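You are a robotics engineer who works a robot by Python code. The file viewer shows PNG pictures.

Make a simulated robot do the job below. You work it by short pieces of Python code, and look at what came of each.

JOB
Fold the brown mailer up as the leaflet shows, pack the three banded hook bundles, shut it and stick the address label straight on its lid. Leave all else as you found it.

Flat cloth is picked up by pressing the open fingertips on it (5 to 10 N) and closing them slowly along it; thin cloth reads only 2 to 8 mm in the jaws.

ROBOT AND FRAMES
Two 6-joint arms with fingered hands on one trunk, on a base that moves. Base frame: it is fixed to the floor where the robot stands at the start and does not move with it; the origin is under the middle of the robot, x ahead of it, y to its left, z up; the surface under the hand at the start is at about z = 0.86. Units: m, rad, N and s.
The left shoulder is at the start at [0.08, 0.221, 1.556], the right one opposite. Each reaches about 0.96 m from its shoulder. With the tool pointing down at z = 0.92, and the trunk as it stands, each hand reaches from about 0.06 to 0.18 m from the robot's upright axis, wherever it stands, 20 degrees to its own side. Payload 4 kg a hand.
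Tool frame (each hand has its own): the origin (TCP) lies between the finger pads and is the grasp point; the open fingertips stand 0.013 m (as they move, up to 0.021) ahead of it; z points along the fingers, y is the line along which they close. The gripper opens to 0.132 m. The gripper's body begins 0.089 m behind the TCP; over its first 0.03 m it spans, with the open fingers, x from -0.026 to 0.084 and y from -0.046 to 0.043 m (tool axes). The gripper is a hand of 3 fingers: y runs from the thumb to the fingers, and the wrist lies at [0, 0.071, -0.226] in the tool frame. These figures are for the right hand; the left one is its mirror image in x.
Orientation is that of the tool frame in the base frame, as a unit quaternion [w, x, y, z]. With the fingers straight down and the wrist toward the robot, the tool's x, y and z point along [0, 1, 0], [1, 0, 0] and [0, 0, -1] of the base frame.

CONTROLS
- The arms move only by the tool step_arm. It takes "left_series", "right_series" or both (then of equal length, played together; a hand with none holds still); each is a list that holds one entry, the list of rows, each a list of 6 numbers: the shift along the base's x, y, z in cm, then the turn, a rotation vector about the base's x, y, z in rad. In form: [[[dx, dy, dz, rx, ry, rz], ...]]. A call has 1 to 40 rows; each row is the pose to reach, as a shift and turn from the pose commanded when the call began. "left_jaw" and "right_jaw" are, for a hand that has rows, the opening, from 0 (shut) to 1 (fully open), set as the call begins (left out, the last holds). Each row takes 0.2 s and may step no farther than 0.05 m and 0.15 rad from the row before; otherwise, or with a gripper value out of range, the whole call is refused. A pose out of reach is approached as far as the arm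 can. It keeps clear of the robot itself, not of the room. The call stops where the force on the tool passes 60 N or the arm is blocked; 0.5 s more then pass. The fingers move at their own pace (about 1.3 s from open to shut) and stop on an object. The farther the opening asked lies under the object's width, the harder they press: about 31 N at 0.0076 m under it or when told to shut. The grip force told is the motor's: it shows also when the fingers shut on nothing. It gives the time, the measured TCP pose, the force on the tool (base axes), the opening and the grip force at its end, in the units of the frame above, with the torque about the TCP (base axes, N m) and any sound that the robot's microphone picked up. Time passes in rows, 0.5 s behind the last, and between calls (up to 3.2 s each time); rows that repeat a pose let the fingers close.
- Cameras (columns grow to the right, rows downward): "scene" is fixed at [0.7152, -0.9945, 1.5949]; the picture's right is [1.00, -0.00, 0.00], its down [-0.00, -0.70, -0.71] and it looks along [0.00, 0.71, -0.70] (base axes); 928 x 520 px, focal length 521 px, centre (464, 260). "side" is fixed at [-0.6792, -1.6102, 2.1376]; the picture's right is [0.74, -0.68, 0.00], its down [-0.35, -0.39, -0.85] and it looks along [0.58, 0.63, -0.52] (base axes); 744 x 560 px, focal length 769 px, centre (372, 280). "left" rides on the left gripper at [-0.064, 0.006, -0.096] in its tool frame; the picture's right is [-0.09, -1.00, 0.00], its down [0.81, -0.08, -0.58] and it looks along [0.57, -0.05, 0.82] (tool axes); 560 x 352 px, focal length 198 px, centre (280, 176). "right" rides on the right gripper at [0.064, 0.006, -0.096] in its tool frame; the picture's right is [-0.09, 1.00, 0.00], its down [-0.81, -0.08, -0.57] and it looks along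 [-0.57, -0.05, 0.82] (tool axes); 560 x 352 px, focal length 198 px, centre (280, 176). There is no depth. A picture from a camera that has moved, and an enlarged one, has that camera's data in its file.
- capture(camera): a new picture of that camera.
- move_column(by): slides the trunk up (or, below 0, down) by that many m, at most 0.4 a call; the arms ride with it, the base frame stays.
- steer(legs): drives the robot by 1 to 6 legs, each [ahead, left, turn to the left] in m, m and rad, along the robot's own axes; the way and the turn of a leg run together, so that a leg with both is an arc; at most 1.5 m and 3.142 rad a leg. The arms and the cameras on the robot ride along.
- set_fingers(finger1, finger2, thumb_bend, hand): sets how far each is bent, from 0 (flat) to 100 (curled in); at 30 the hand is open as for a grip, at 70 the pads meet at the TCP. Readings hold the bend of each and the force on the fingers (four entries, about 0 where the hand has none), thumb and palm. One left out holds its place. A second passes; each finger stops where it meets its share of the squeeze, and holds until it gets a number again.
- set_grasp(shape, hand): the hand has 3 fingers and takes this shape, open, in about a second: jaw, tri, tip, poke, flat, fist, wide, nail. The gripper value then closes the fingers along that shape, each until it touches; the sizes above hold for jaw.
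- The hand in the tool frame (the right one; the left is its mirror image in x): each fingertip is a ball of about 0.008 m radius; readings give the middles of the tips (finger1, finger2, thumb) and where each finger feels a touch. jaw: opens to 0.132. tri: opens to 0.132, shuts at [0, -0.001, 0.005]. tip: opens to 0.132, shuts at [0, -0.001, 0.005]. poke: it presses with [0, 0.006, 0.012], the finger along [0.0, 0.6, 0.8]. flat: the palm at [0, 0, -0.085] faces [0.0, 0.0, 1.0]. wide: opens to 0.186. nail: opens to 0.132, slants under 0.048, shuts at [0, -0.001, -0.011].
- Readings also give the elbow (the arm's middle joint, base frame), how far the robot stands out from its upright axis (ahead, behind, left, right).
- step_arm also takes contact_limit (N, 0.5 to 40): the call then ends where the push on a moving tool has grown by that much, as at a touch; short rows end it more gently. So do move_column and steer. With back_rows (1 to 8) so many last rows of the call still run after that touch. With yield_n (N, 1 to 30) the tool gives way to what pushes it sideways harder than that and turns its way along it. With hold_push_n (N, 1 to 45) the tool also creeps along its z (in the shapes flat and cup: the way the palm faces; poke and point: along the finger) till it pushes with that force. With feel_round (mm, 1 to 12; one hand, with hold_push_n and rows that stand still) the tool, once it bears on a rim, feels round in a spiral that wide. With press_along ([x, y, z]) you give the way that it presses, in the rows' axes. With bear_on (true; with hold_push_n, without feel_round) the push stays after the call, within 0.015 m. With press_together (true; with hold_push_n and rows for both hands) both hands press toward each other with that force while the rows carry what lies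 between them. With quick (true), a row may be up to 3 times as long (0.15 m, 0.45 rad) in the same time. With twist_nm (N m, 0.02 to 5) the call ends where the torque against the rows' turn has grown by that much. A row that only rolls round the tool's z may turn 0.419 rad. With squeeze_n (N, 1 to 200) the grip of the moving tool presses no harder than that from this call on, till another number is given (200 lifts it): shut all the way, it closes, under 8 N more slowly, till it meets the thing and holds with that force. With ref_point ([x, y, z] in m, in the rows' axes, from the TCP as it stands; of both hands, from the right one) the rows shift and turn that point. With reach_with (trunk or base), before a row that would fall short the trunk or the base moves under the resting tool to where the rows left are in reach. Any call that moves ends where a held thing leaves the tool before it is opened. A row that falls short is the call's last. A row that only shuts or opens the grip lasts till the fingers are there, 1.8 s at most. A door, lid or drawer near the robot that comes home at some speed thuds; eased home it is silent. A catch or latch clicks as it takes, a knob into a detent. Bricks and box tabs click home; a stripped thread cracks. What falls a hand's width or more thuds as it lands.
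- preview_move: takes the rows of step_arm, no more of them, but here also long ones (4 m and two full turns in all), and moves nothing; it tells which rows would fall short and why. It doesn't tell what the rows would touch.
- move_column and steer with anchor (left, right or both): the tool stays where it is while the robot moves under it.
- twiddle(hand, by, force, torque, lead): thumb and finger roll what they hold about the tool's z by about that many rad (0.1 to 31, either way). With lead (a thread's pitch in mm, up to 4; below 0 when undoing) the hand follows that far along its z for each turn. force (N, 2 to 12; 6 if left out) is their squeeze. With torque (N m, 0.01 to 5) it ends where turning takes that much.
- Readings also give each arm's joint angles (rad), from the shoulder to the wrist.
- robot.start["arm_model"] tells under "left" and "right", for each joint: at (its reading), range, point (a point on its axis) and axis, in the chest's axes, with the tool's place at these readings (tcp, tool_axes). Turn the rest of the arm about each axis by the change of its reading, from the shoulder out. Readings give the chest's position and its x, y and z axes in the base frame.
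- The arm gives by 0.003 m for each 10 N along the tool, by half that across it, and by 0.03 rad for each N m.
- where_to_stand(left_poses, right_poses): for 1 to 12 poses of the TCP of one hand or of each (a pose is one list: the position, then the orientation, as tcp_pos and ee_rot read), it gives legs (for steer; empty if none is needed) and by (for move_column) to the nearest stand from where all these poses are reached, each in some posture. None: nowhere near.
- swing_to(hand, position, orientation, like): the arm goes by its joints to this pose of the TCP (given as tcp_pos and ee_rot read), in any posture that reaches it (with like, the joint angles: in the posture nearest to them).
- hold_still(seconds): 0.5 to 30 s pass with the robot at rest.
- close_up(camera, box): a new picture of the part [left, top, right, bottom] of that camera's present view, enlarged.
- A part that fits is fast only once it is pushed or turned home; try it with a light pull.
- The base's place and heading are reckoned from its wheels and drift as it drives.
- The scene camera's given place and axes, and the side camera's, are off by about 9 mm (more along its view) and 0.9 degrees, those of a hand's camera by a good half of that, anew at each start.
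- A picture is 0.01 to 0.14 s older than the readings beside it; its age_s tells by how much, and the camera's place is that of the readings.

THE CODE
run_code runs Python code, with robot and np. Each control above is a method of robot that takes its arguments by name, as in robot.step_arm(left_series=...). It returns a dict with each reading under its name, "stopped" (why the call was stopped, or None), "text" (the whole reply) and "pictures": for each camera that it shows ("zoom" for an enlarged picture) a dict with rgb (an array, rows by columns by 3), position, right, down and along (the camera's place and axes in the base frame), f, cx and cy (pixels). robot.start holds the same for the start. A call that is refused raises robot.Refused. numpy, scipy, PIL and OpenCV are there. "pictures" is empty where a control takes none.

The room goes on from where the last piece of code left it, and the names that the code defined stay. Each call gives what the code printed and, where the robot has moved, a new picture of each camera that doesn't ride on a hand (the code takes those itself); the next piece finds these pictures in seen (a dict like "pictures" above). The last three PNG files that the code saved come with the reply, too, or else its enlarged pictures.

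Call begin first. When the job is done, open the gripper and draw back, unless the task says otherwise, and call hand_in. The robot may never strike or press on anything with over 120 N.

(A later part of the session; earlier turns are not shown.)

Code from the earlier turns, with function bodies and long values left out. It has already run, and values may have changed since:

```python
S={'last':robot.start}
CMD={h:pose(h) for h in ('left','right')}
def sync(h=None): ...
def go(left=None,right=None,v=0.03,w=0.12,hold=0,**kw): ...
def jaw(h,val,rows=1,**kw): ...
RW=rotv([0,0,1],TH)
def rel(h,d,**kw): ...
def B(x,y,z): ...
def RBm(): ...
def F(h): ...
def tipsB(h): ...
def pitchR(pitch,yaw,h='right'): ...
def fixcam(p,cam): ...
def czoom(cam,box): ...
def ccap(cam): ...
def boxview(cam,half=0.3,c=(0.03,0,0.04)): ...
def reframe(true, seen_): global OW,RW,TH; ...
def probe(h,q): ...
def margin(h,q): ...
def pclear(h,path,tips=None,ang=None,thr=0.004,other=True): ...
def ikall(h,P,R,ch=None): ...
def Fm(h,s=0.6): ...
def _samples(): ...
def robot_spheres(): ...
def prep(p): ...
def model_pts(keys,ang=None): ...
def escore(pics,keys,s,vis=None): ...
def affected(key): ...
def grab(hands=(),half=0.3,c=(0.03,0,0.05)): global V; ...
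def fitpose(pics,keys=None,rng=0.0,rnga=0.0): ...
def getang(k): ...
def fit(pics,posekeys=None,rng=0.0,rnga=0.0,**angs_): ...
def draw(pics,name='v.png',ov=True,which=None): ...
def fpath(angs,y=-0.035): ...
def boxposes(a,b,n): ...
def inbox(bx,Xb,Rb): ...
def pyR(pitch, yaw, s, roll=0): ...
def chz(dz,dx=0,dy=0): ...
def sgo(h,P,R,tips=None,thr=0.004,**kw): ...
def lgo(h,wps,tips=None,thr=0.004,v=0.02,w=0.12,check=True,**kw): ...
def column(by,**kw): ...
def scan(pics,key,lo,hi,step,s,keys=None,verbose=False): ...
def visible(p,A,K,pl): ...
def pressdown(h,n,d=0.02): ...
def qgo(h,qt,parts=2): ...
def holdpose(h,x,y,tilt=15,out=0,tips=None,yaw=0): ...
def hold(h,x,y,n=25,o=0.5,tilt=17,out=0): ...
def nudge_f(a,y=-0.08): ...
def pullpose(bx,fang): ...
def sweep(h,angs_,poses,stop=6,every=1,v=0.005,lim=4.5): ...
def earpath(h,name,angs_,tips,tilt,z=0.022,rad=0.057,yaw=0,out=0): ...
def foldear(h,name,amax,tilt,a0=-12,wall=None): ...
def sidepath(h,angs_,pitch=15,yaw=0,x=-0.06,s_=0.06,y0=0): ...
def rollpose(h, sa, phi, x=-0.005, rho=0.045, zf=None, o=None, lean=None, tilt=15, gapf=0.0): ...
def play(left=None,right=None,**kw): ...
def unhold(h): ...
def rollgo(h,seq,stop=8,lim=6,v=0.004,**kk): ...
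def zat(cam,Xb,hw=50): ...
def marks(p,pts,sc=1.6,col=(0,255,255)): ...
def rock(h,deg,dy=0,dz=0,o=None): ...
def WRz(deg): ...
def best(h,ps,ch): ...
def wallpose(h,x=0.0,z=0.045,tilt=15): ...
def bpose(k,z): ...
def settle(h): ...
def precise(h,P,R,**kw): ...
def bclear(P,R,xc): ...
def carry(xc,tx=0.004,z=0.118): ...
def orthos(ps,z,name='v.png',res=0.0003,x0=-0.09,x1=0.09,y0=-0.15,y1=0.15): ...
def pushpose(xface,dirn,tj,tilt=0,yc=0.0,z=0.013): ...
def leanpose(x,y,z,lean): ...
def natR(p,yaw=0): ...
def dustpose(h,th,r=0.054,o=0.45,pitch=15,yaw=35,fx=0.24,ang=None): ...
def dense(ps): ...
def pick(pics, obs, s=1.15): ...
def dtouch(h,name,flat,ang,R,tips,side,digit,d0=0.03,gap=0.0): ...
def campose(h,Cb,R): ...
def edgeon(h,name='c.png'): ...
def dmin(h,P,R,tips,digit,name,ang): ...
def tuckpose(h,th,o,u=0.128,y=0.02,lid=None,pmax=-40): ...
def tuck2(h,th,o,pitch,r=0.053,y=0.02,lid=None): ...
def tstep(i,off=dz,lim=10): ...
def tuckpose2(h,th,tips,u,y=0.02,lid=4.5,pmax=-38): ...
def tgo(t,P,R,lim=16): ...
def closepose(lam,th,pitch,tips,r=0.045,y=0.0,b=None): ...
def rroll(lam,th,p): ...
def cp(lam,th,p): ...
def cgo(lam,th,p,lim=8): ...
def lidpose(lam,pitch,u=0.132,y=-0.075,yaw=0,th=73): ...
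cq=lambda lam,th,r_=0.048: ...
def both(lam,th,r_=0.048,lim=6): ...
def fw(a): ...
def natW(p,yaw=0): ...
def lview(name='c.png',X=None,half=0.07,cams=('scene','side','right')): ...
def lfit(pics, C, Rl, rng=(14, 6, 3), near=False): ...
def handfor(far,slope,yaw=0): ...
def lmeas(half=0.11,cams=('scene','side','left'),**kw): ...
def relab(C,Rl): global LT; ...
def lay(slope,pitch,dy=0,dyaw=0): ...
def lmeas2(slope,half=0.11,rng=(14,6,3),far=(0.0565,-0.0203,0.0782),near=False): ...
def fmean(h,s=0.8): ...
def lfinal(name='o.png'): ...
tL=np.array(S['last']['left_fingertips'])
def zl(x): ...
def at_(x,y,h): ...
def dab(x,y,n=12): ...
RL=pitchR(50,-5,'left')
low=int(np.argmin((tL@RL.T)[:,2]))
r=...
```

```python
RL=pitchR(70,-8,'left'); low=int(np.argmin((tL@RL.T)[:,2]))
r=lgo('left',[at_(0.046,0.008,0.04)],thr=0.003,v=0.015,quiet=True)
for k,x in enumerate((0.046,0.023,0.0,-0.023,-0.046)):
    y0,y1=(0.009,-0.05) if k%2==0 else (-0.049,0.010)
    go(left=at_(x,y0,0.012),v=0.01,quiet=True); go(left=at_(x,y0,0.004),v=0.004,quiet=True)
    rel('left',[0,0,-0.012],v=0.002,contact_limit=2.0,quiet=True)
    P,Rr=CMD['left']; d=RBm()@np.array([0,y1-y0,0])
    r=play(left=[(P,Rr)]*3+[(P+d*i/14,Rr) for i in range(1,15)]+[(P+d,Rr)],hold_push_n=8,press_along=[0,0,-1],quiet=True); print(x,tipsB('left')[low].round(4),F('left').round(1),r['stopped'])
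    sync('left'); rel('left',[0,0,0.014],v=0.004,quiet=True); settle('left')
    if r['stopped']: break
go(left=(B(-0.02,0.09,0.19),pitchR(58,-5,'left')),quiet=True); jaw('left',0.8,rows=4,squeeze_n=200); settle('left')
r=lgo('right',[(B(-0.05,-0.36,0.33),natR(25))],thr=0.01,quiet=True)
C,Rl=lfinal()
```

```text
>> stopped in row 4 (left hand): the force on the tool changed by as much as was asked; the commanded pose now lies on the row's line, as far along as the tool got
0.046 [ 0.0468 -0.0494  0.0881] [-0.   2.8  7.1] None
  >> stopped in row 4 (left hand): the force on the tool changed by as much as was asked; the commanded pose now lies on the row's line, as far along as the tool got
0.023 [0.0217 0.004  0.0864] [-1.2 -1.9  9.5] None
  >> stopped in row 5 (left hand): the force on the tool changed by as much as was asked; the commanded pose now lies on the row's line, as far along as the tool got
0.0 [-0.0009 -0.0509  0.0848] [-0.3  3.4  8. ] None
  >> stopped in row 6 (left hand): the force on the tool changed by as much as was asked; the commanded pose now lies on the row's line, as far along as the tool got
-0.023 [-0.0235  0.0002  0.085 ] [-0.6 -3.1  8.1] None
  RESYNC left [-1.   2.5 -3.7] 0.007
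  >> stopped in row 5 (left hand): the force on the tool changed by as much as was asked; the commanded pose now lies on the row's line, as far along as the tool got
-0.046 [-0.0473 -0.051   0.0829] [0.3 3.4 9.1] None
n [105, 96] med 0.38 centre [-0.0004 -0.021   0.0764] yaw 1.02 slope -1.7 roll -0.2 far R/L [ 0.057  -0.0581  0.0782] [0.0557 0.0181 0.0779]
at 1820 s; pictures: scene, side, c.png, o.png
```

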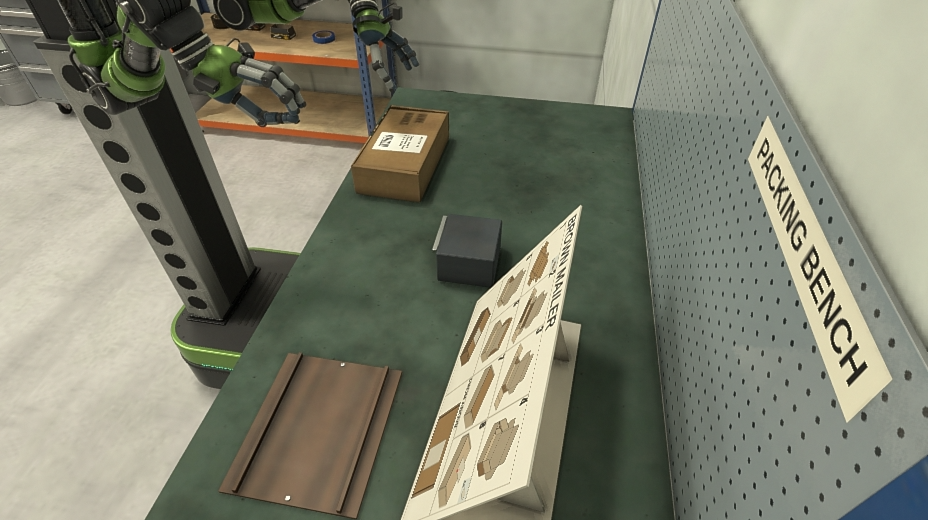

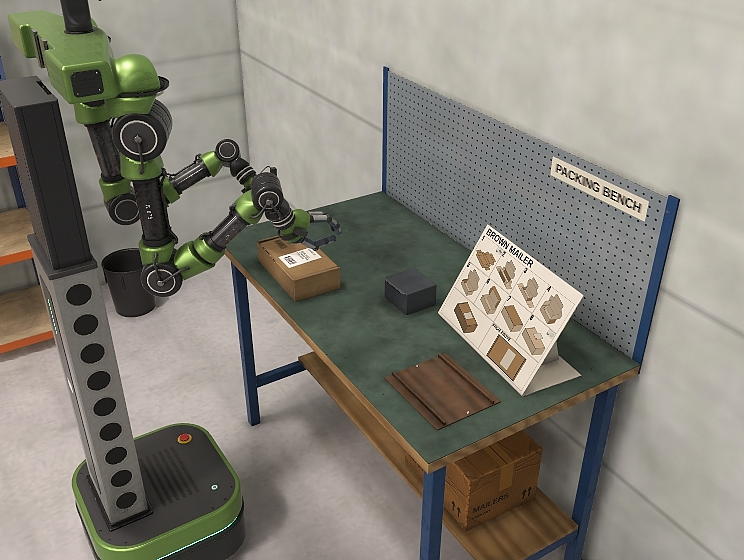

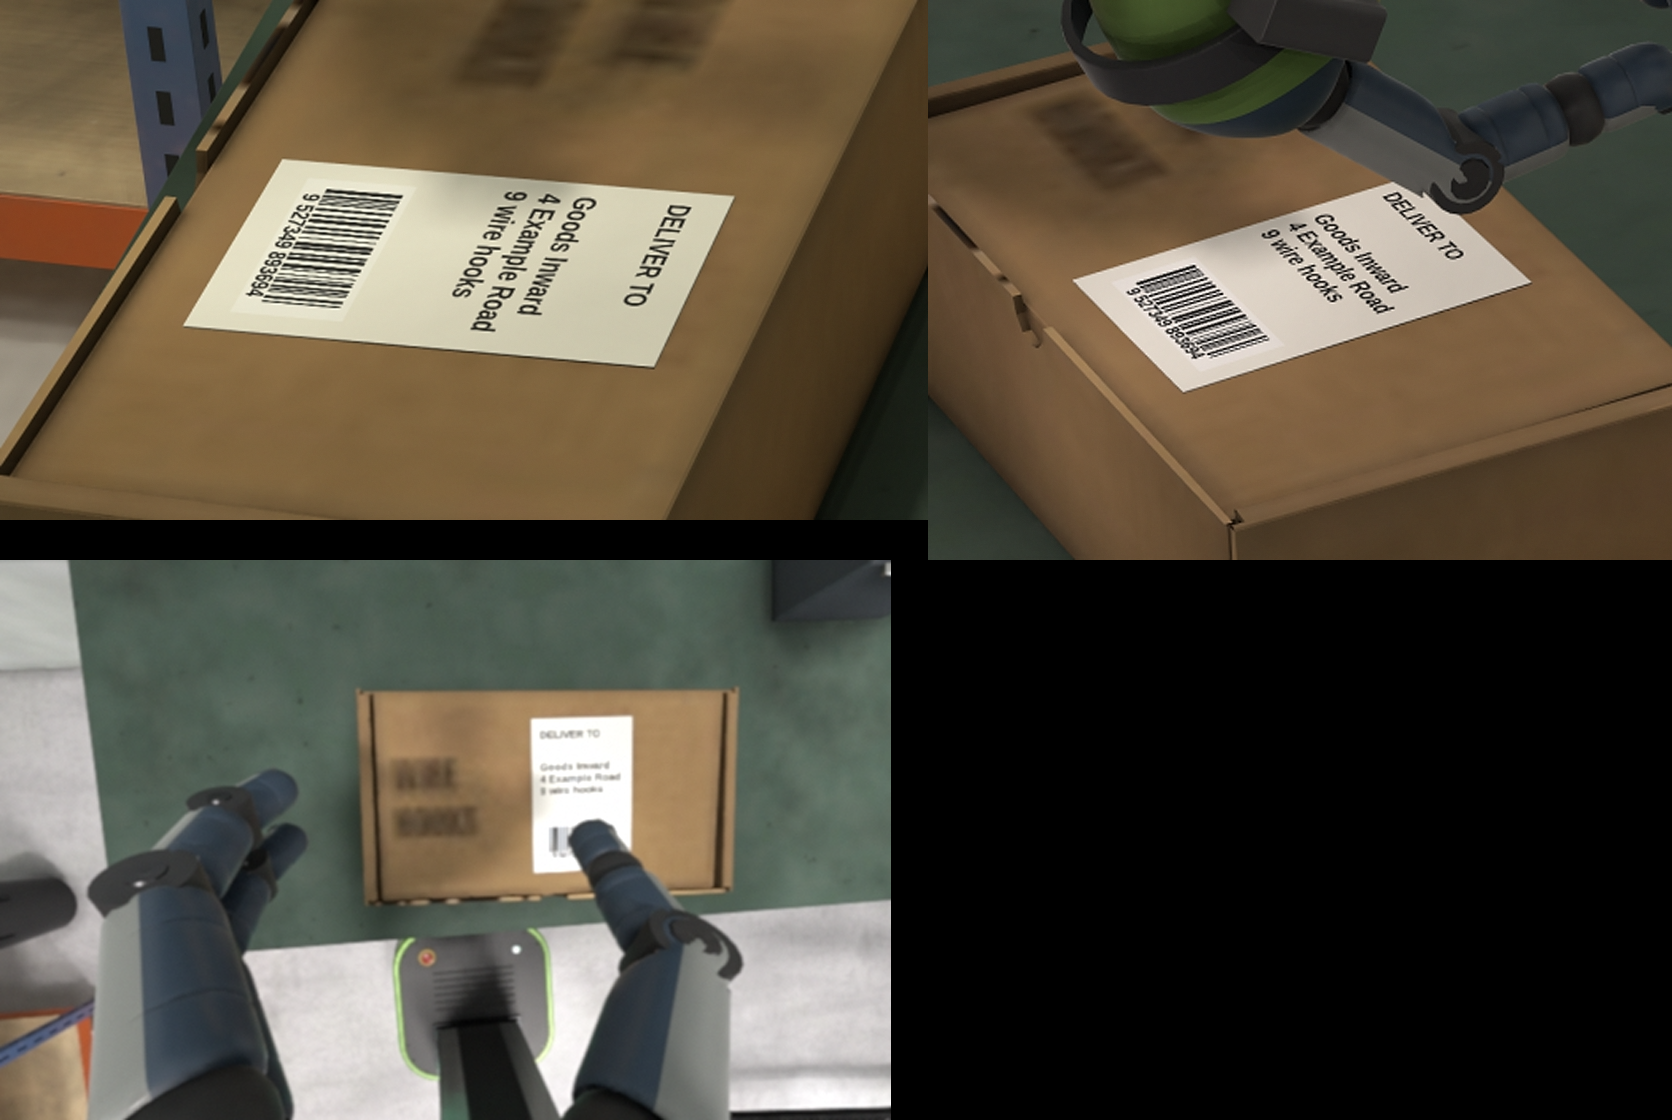

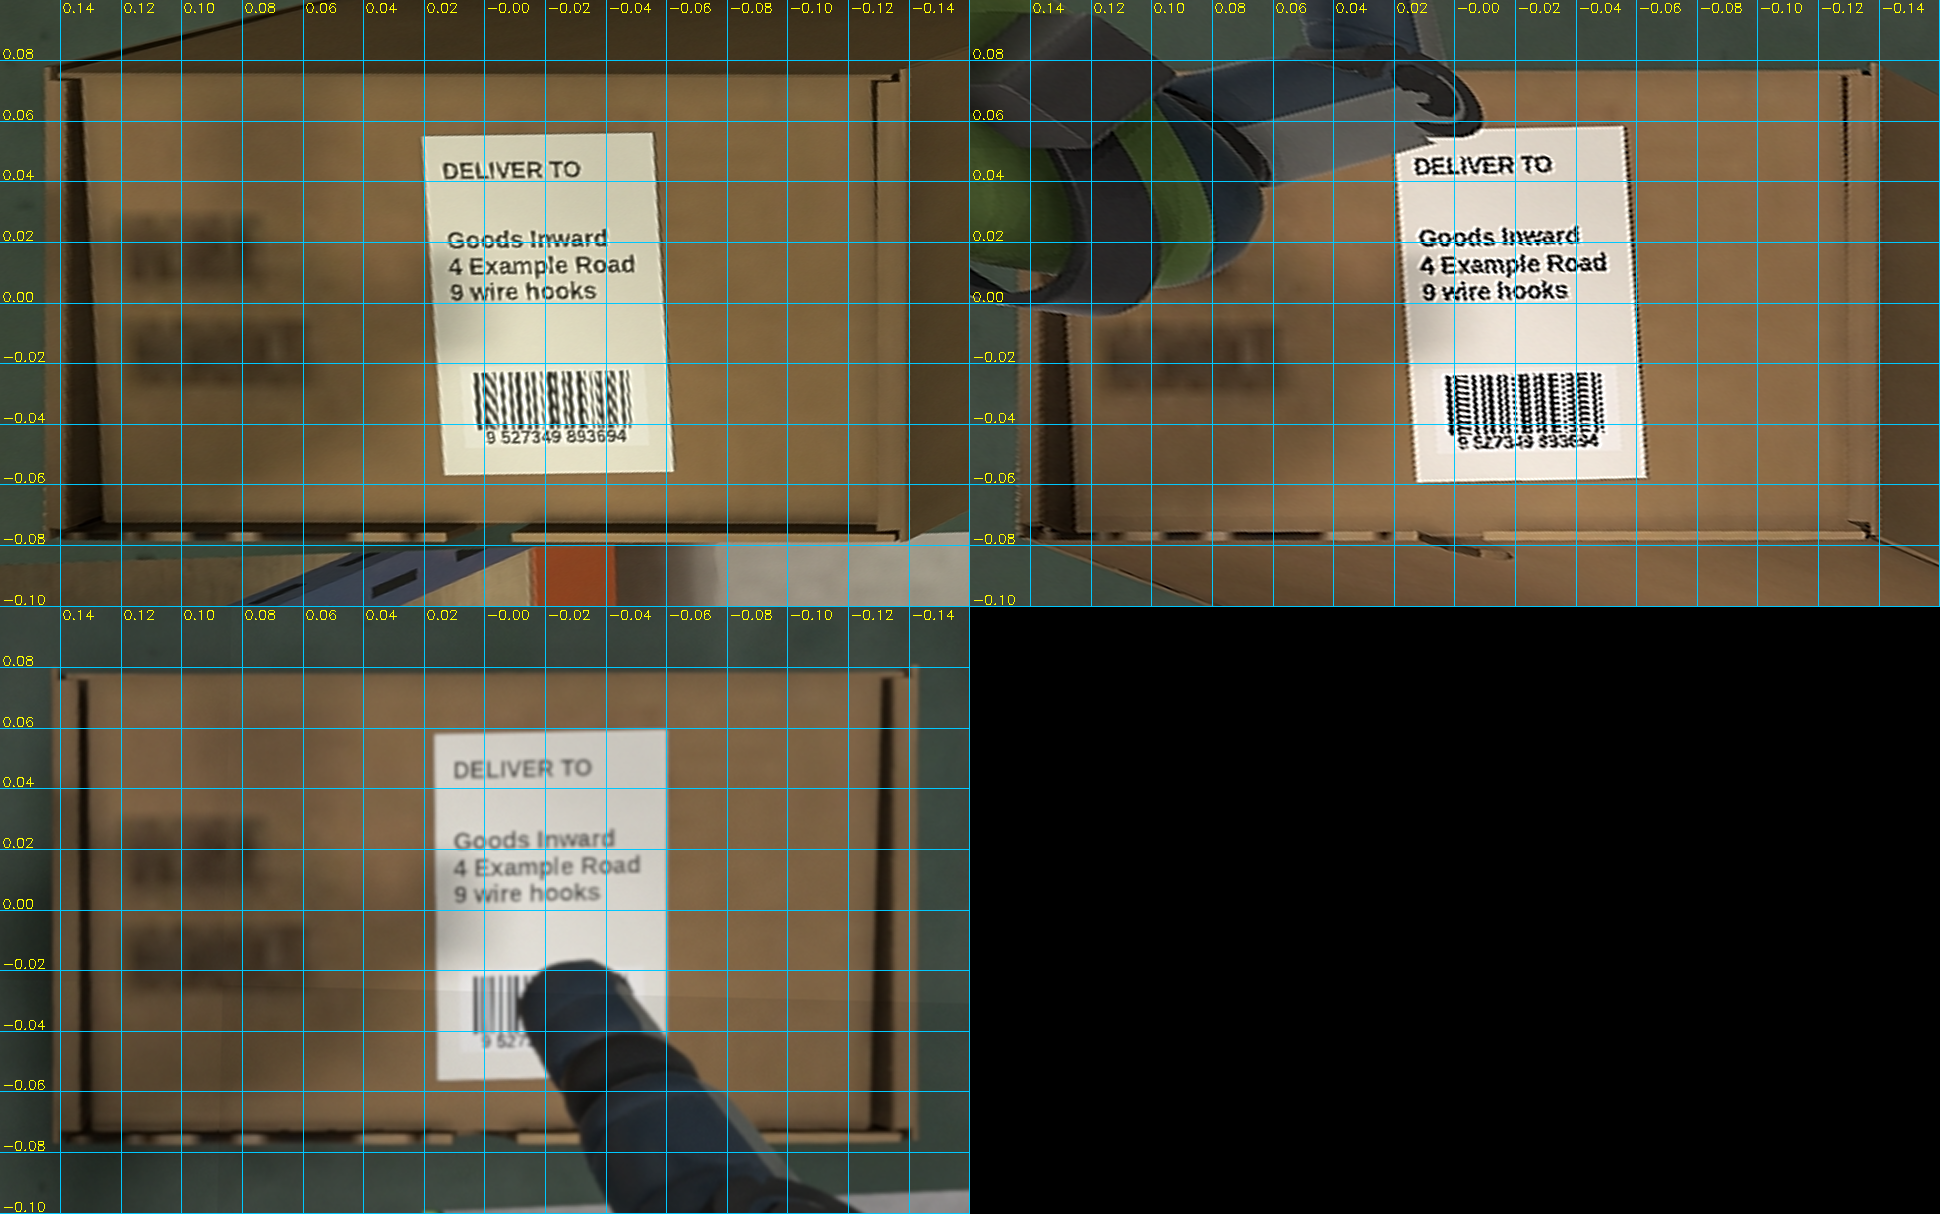

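```python
jaw('right',0.9,rows=4,squeeze_n=200)
try:
    lgo('left',[(B(-0.05,0.17,0.26),pitchR(58,-5,'left'))])
except Exception as e:
    print('err',e)
r=robot.hold_still(seconds=3)
print(r['text'][:2500])
```

```text
left pW [0.0847 0.1009 0.2606] y [ 0.13  0.99 -0.  ] z [ 0.52 -0.07 -0.85] FW [-0.5  0.9 -0.3] op 0.1054 g 0.1
time: 1827.0
left_tcp_pos: [0.5708, 0.2752, 1.1205]
left_ee_rot: [0.272, 0.151, 0.949, -0.043]
left_force: [-0.3, -0.8, 0.5]
left_mean force: [-0.06, 0.02, 0.03]
left_ft_torque: [-0.01, -0.01, 0.02]
left_opening: 0.1054
left_grip_force: 0.0
left_shape: jaw
left_bend: [38.0, 38.0, 38.0]
left_finger forces: [0.1, 0.0, 0.0, 0.1, 0.1, 0.1]
left_fingertips: [[-0.0116, 0.0603, 0.0041], [0.012, 0.0598, 0.0049], [0.0004, -0.0623, 0.0036]]
left_joint angles: [0.131, -0.003, 0.0, 2.201, 0.836, -1.773, 1.457]
left_elbow: [0.1818, 0.3937, 1.1409]
right_tcp_pos: [0.4482, -0.2429, 1.1896]
right_ee_rot: [0.42, 0.661, 0.523, 0.337]
right_force: [-0.7, 0.9, 0.2]
right_mean force: [-0.14, 0.04, 0.0]
right_ft_torque: [0.03, -0.01, 0.04]
right_opening: 0.1174
right_grip_force: 0.1
right_shape: jaw
right_bend: [34.0, 34.0, 35.0]
right_finger forces: [0.0, 0.0, 0.0, 0.0, 0.1, 0.0]
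right_fingertips: [[0.0118, 0.0675, 0.005], [-0.012, 0.0669, 0.0047], [-0.0001, -0.0687, 0.0036]]
right_joint angles: [0.48, -0.115, 0.0, 2.449, 0.195, -1.925, -0.325]
right_elbow: [0.0592, -0.036, 1.1415]
trunk travel left (down, up): [-0.77, 0.07]
robot x, y, heading: [0.0235, 0.196, -0.18]
stands out: [0.557, 0.29, 0.321, 0.396]
chest position: [0.0269, 0.193, 1.5169]
chest axes: [[0.9837, -0.1796, -0.0015], [0.1796, 0.9837, 0.0002], [0.0015, -0.0004, 1.0]]
at 1827 s; pictures: scene, side
```

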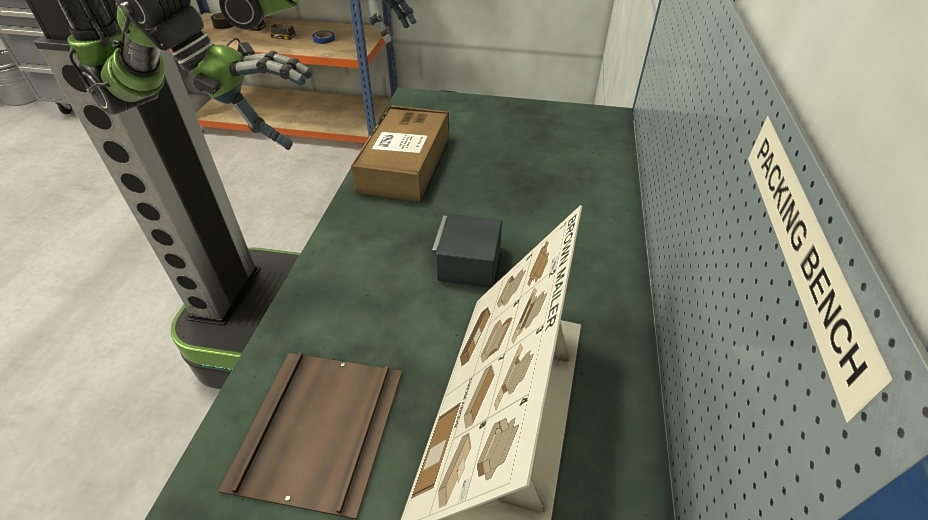

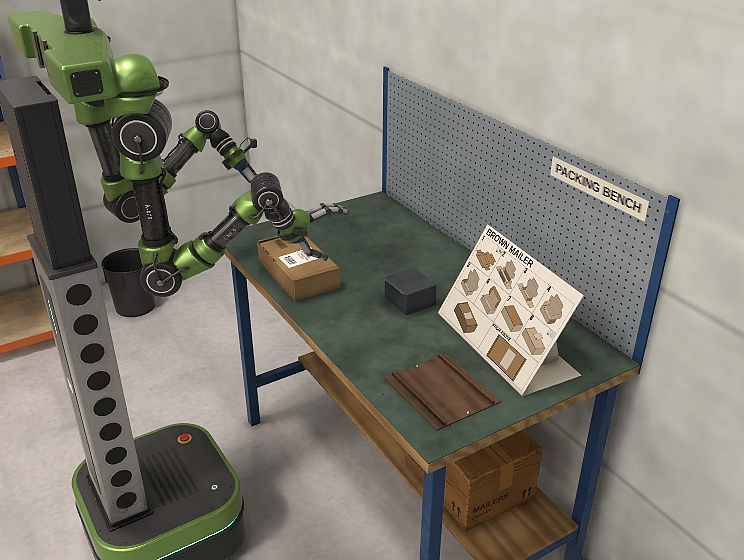

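```python
from PIL import Image
r=robot.close_up(camera='scene',box=[330,90,480,215]); Image.fromarray(r['pictures']['zoom']['rgb']).save('/tmp/f1.png')
r=robot.close_up(camera='side',box=[235,215,365,315]); Image.fromarray(r['pictures']['zoom']['rgb']).save('/tmp/f2.png')
r=robot.capture(camera='left'); Image.fromarray(r['pictures']['left']['rgb']).resize((1120,704)).save('/tmp/f3.png')
```

```text
at 1827 s; pictures: f1.png, f2.png, f3.png
```

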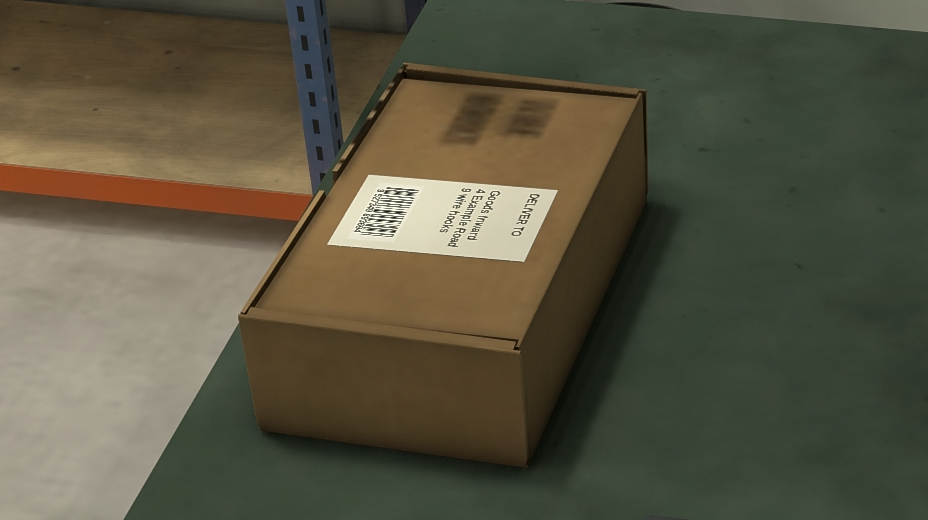

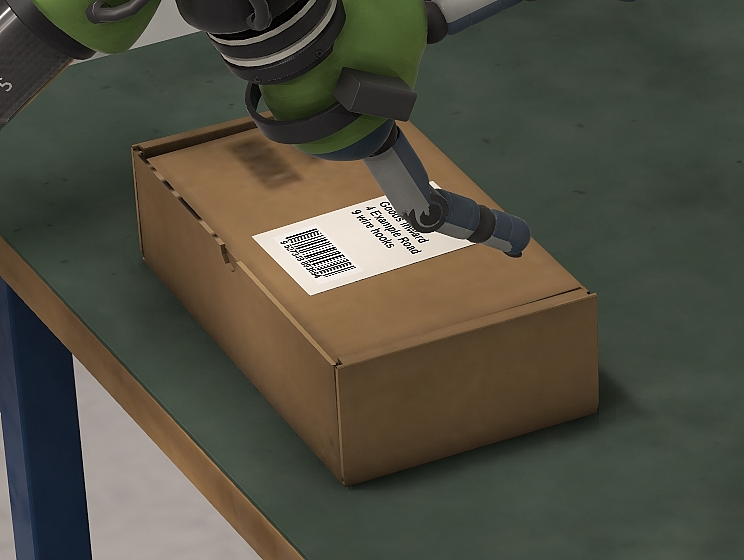

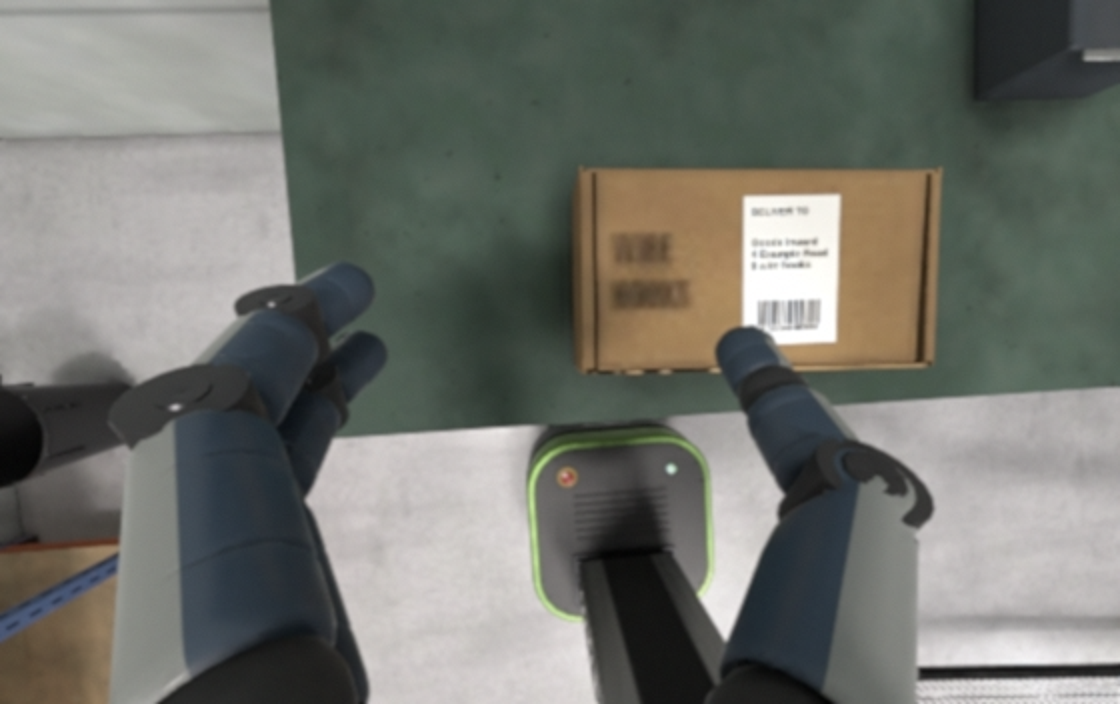

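```python
r=robot.close_up(camera='side',box=[252,235,302,275]); Image.fromarray(r['pictures']['zoom']['rgb']).save('/tmp/g1.png')
r=robot.close_up(camera='left',box=[280,150,400,210]); Image.fromarray(r['pictures']['zoom']['rgb']).save('/tmp/g2.png')
r=robot.close_up(camera='right',box=[0,0,560,352]); Image.fromarray(r['pictures']['zoom']['rgb']).save('/tmp/g3.png')
```

```text
at 1827 s; pictures: g1.png, g2.png, g3.png
```

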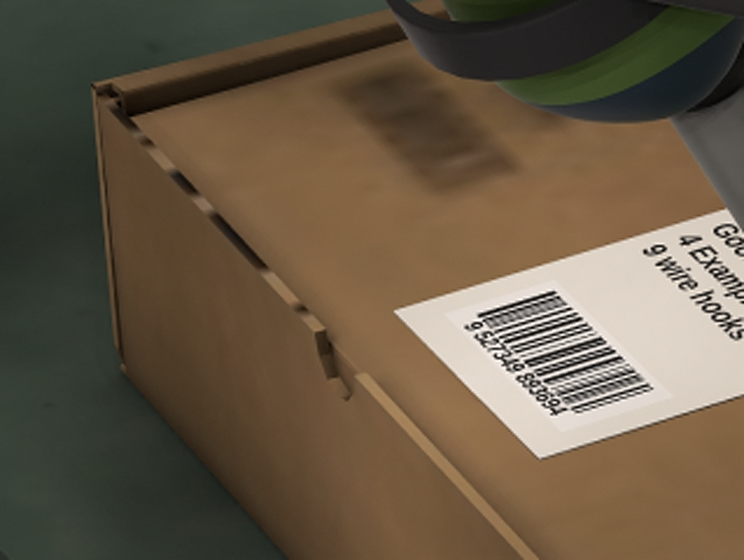

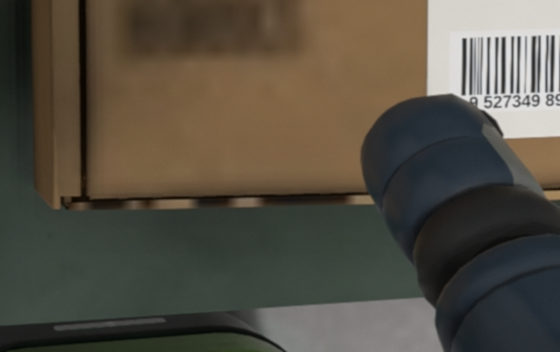

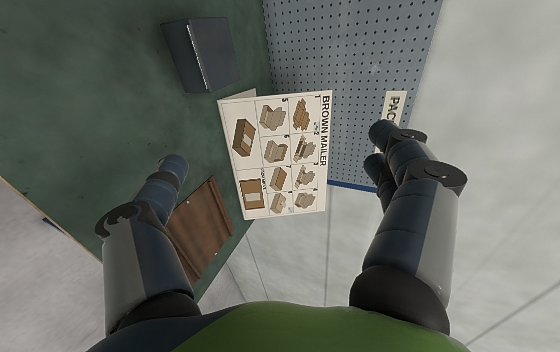

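Request:
hand_in()

```text
Handed in.
```

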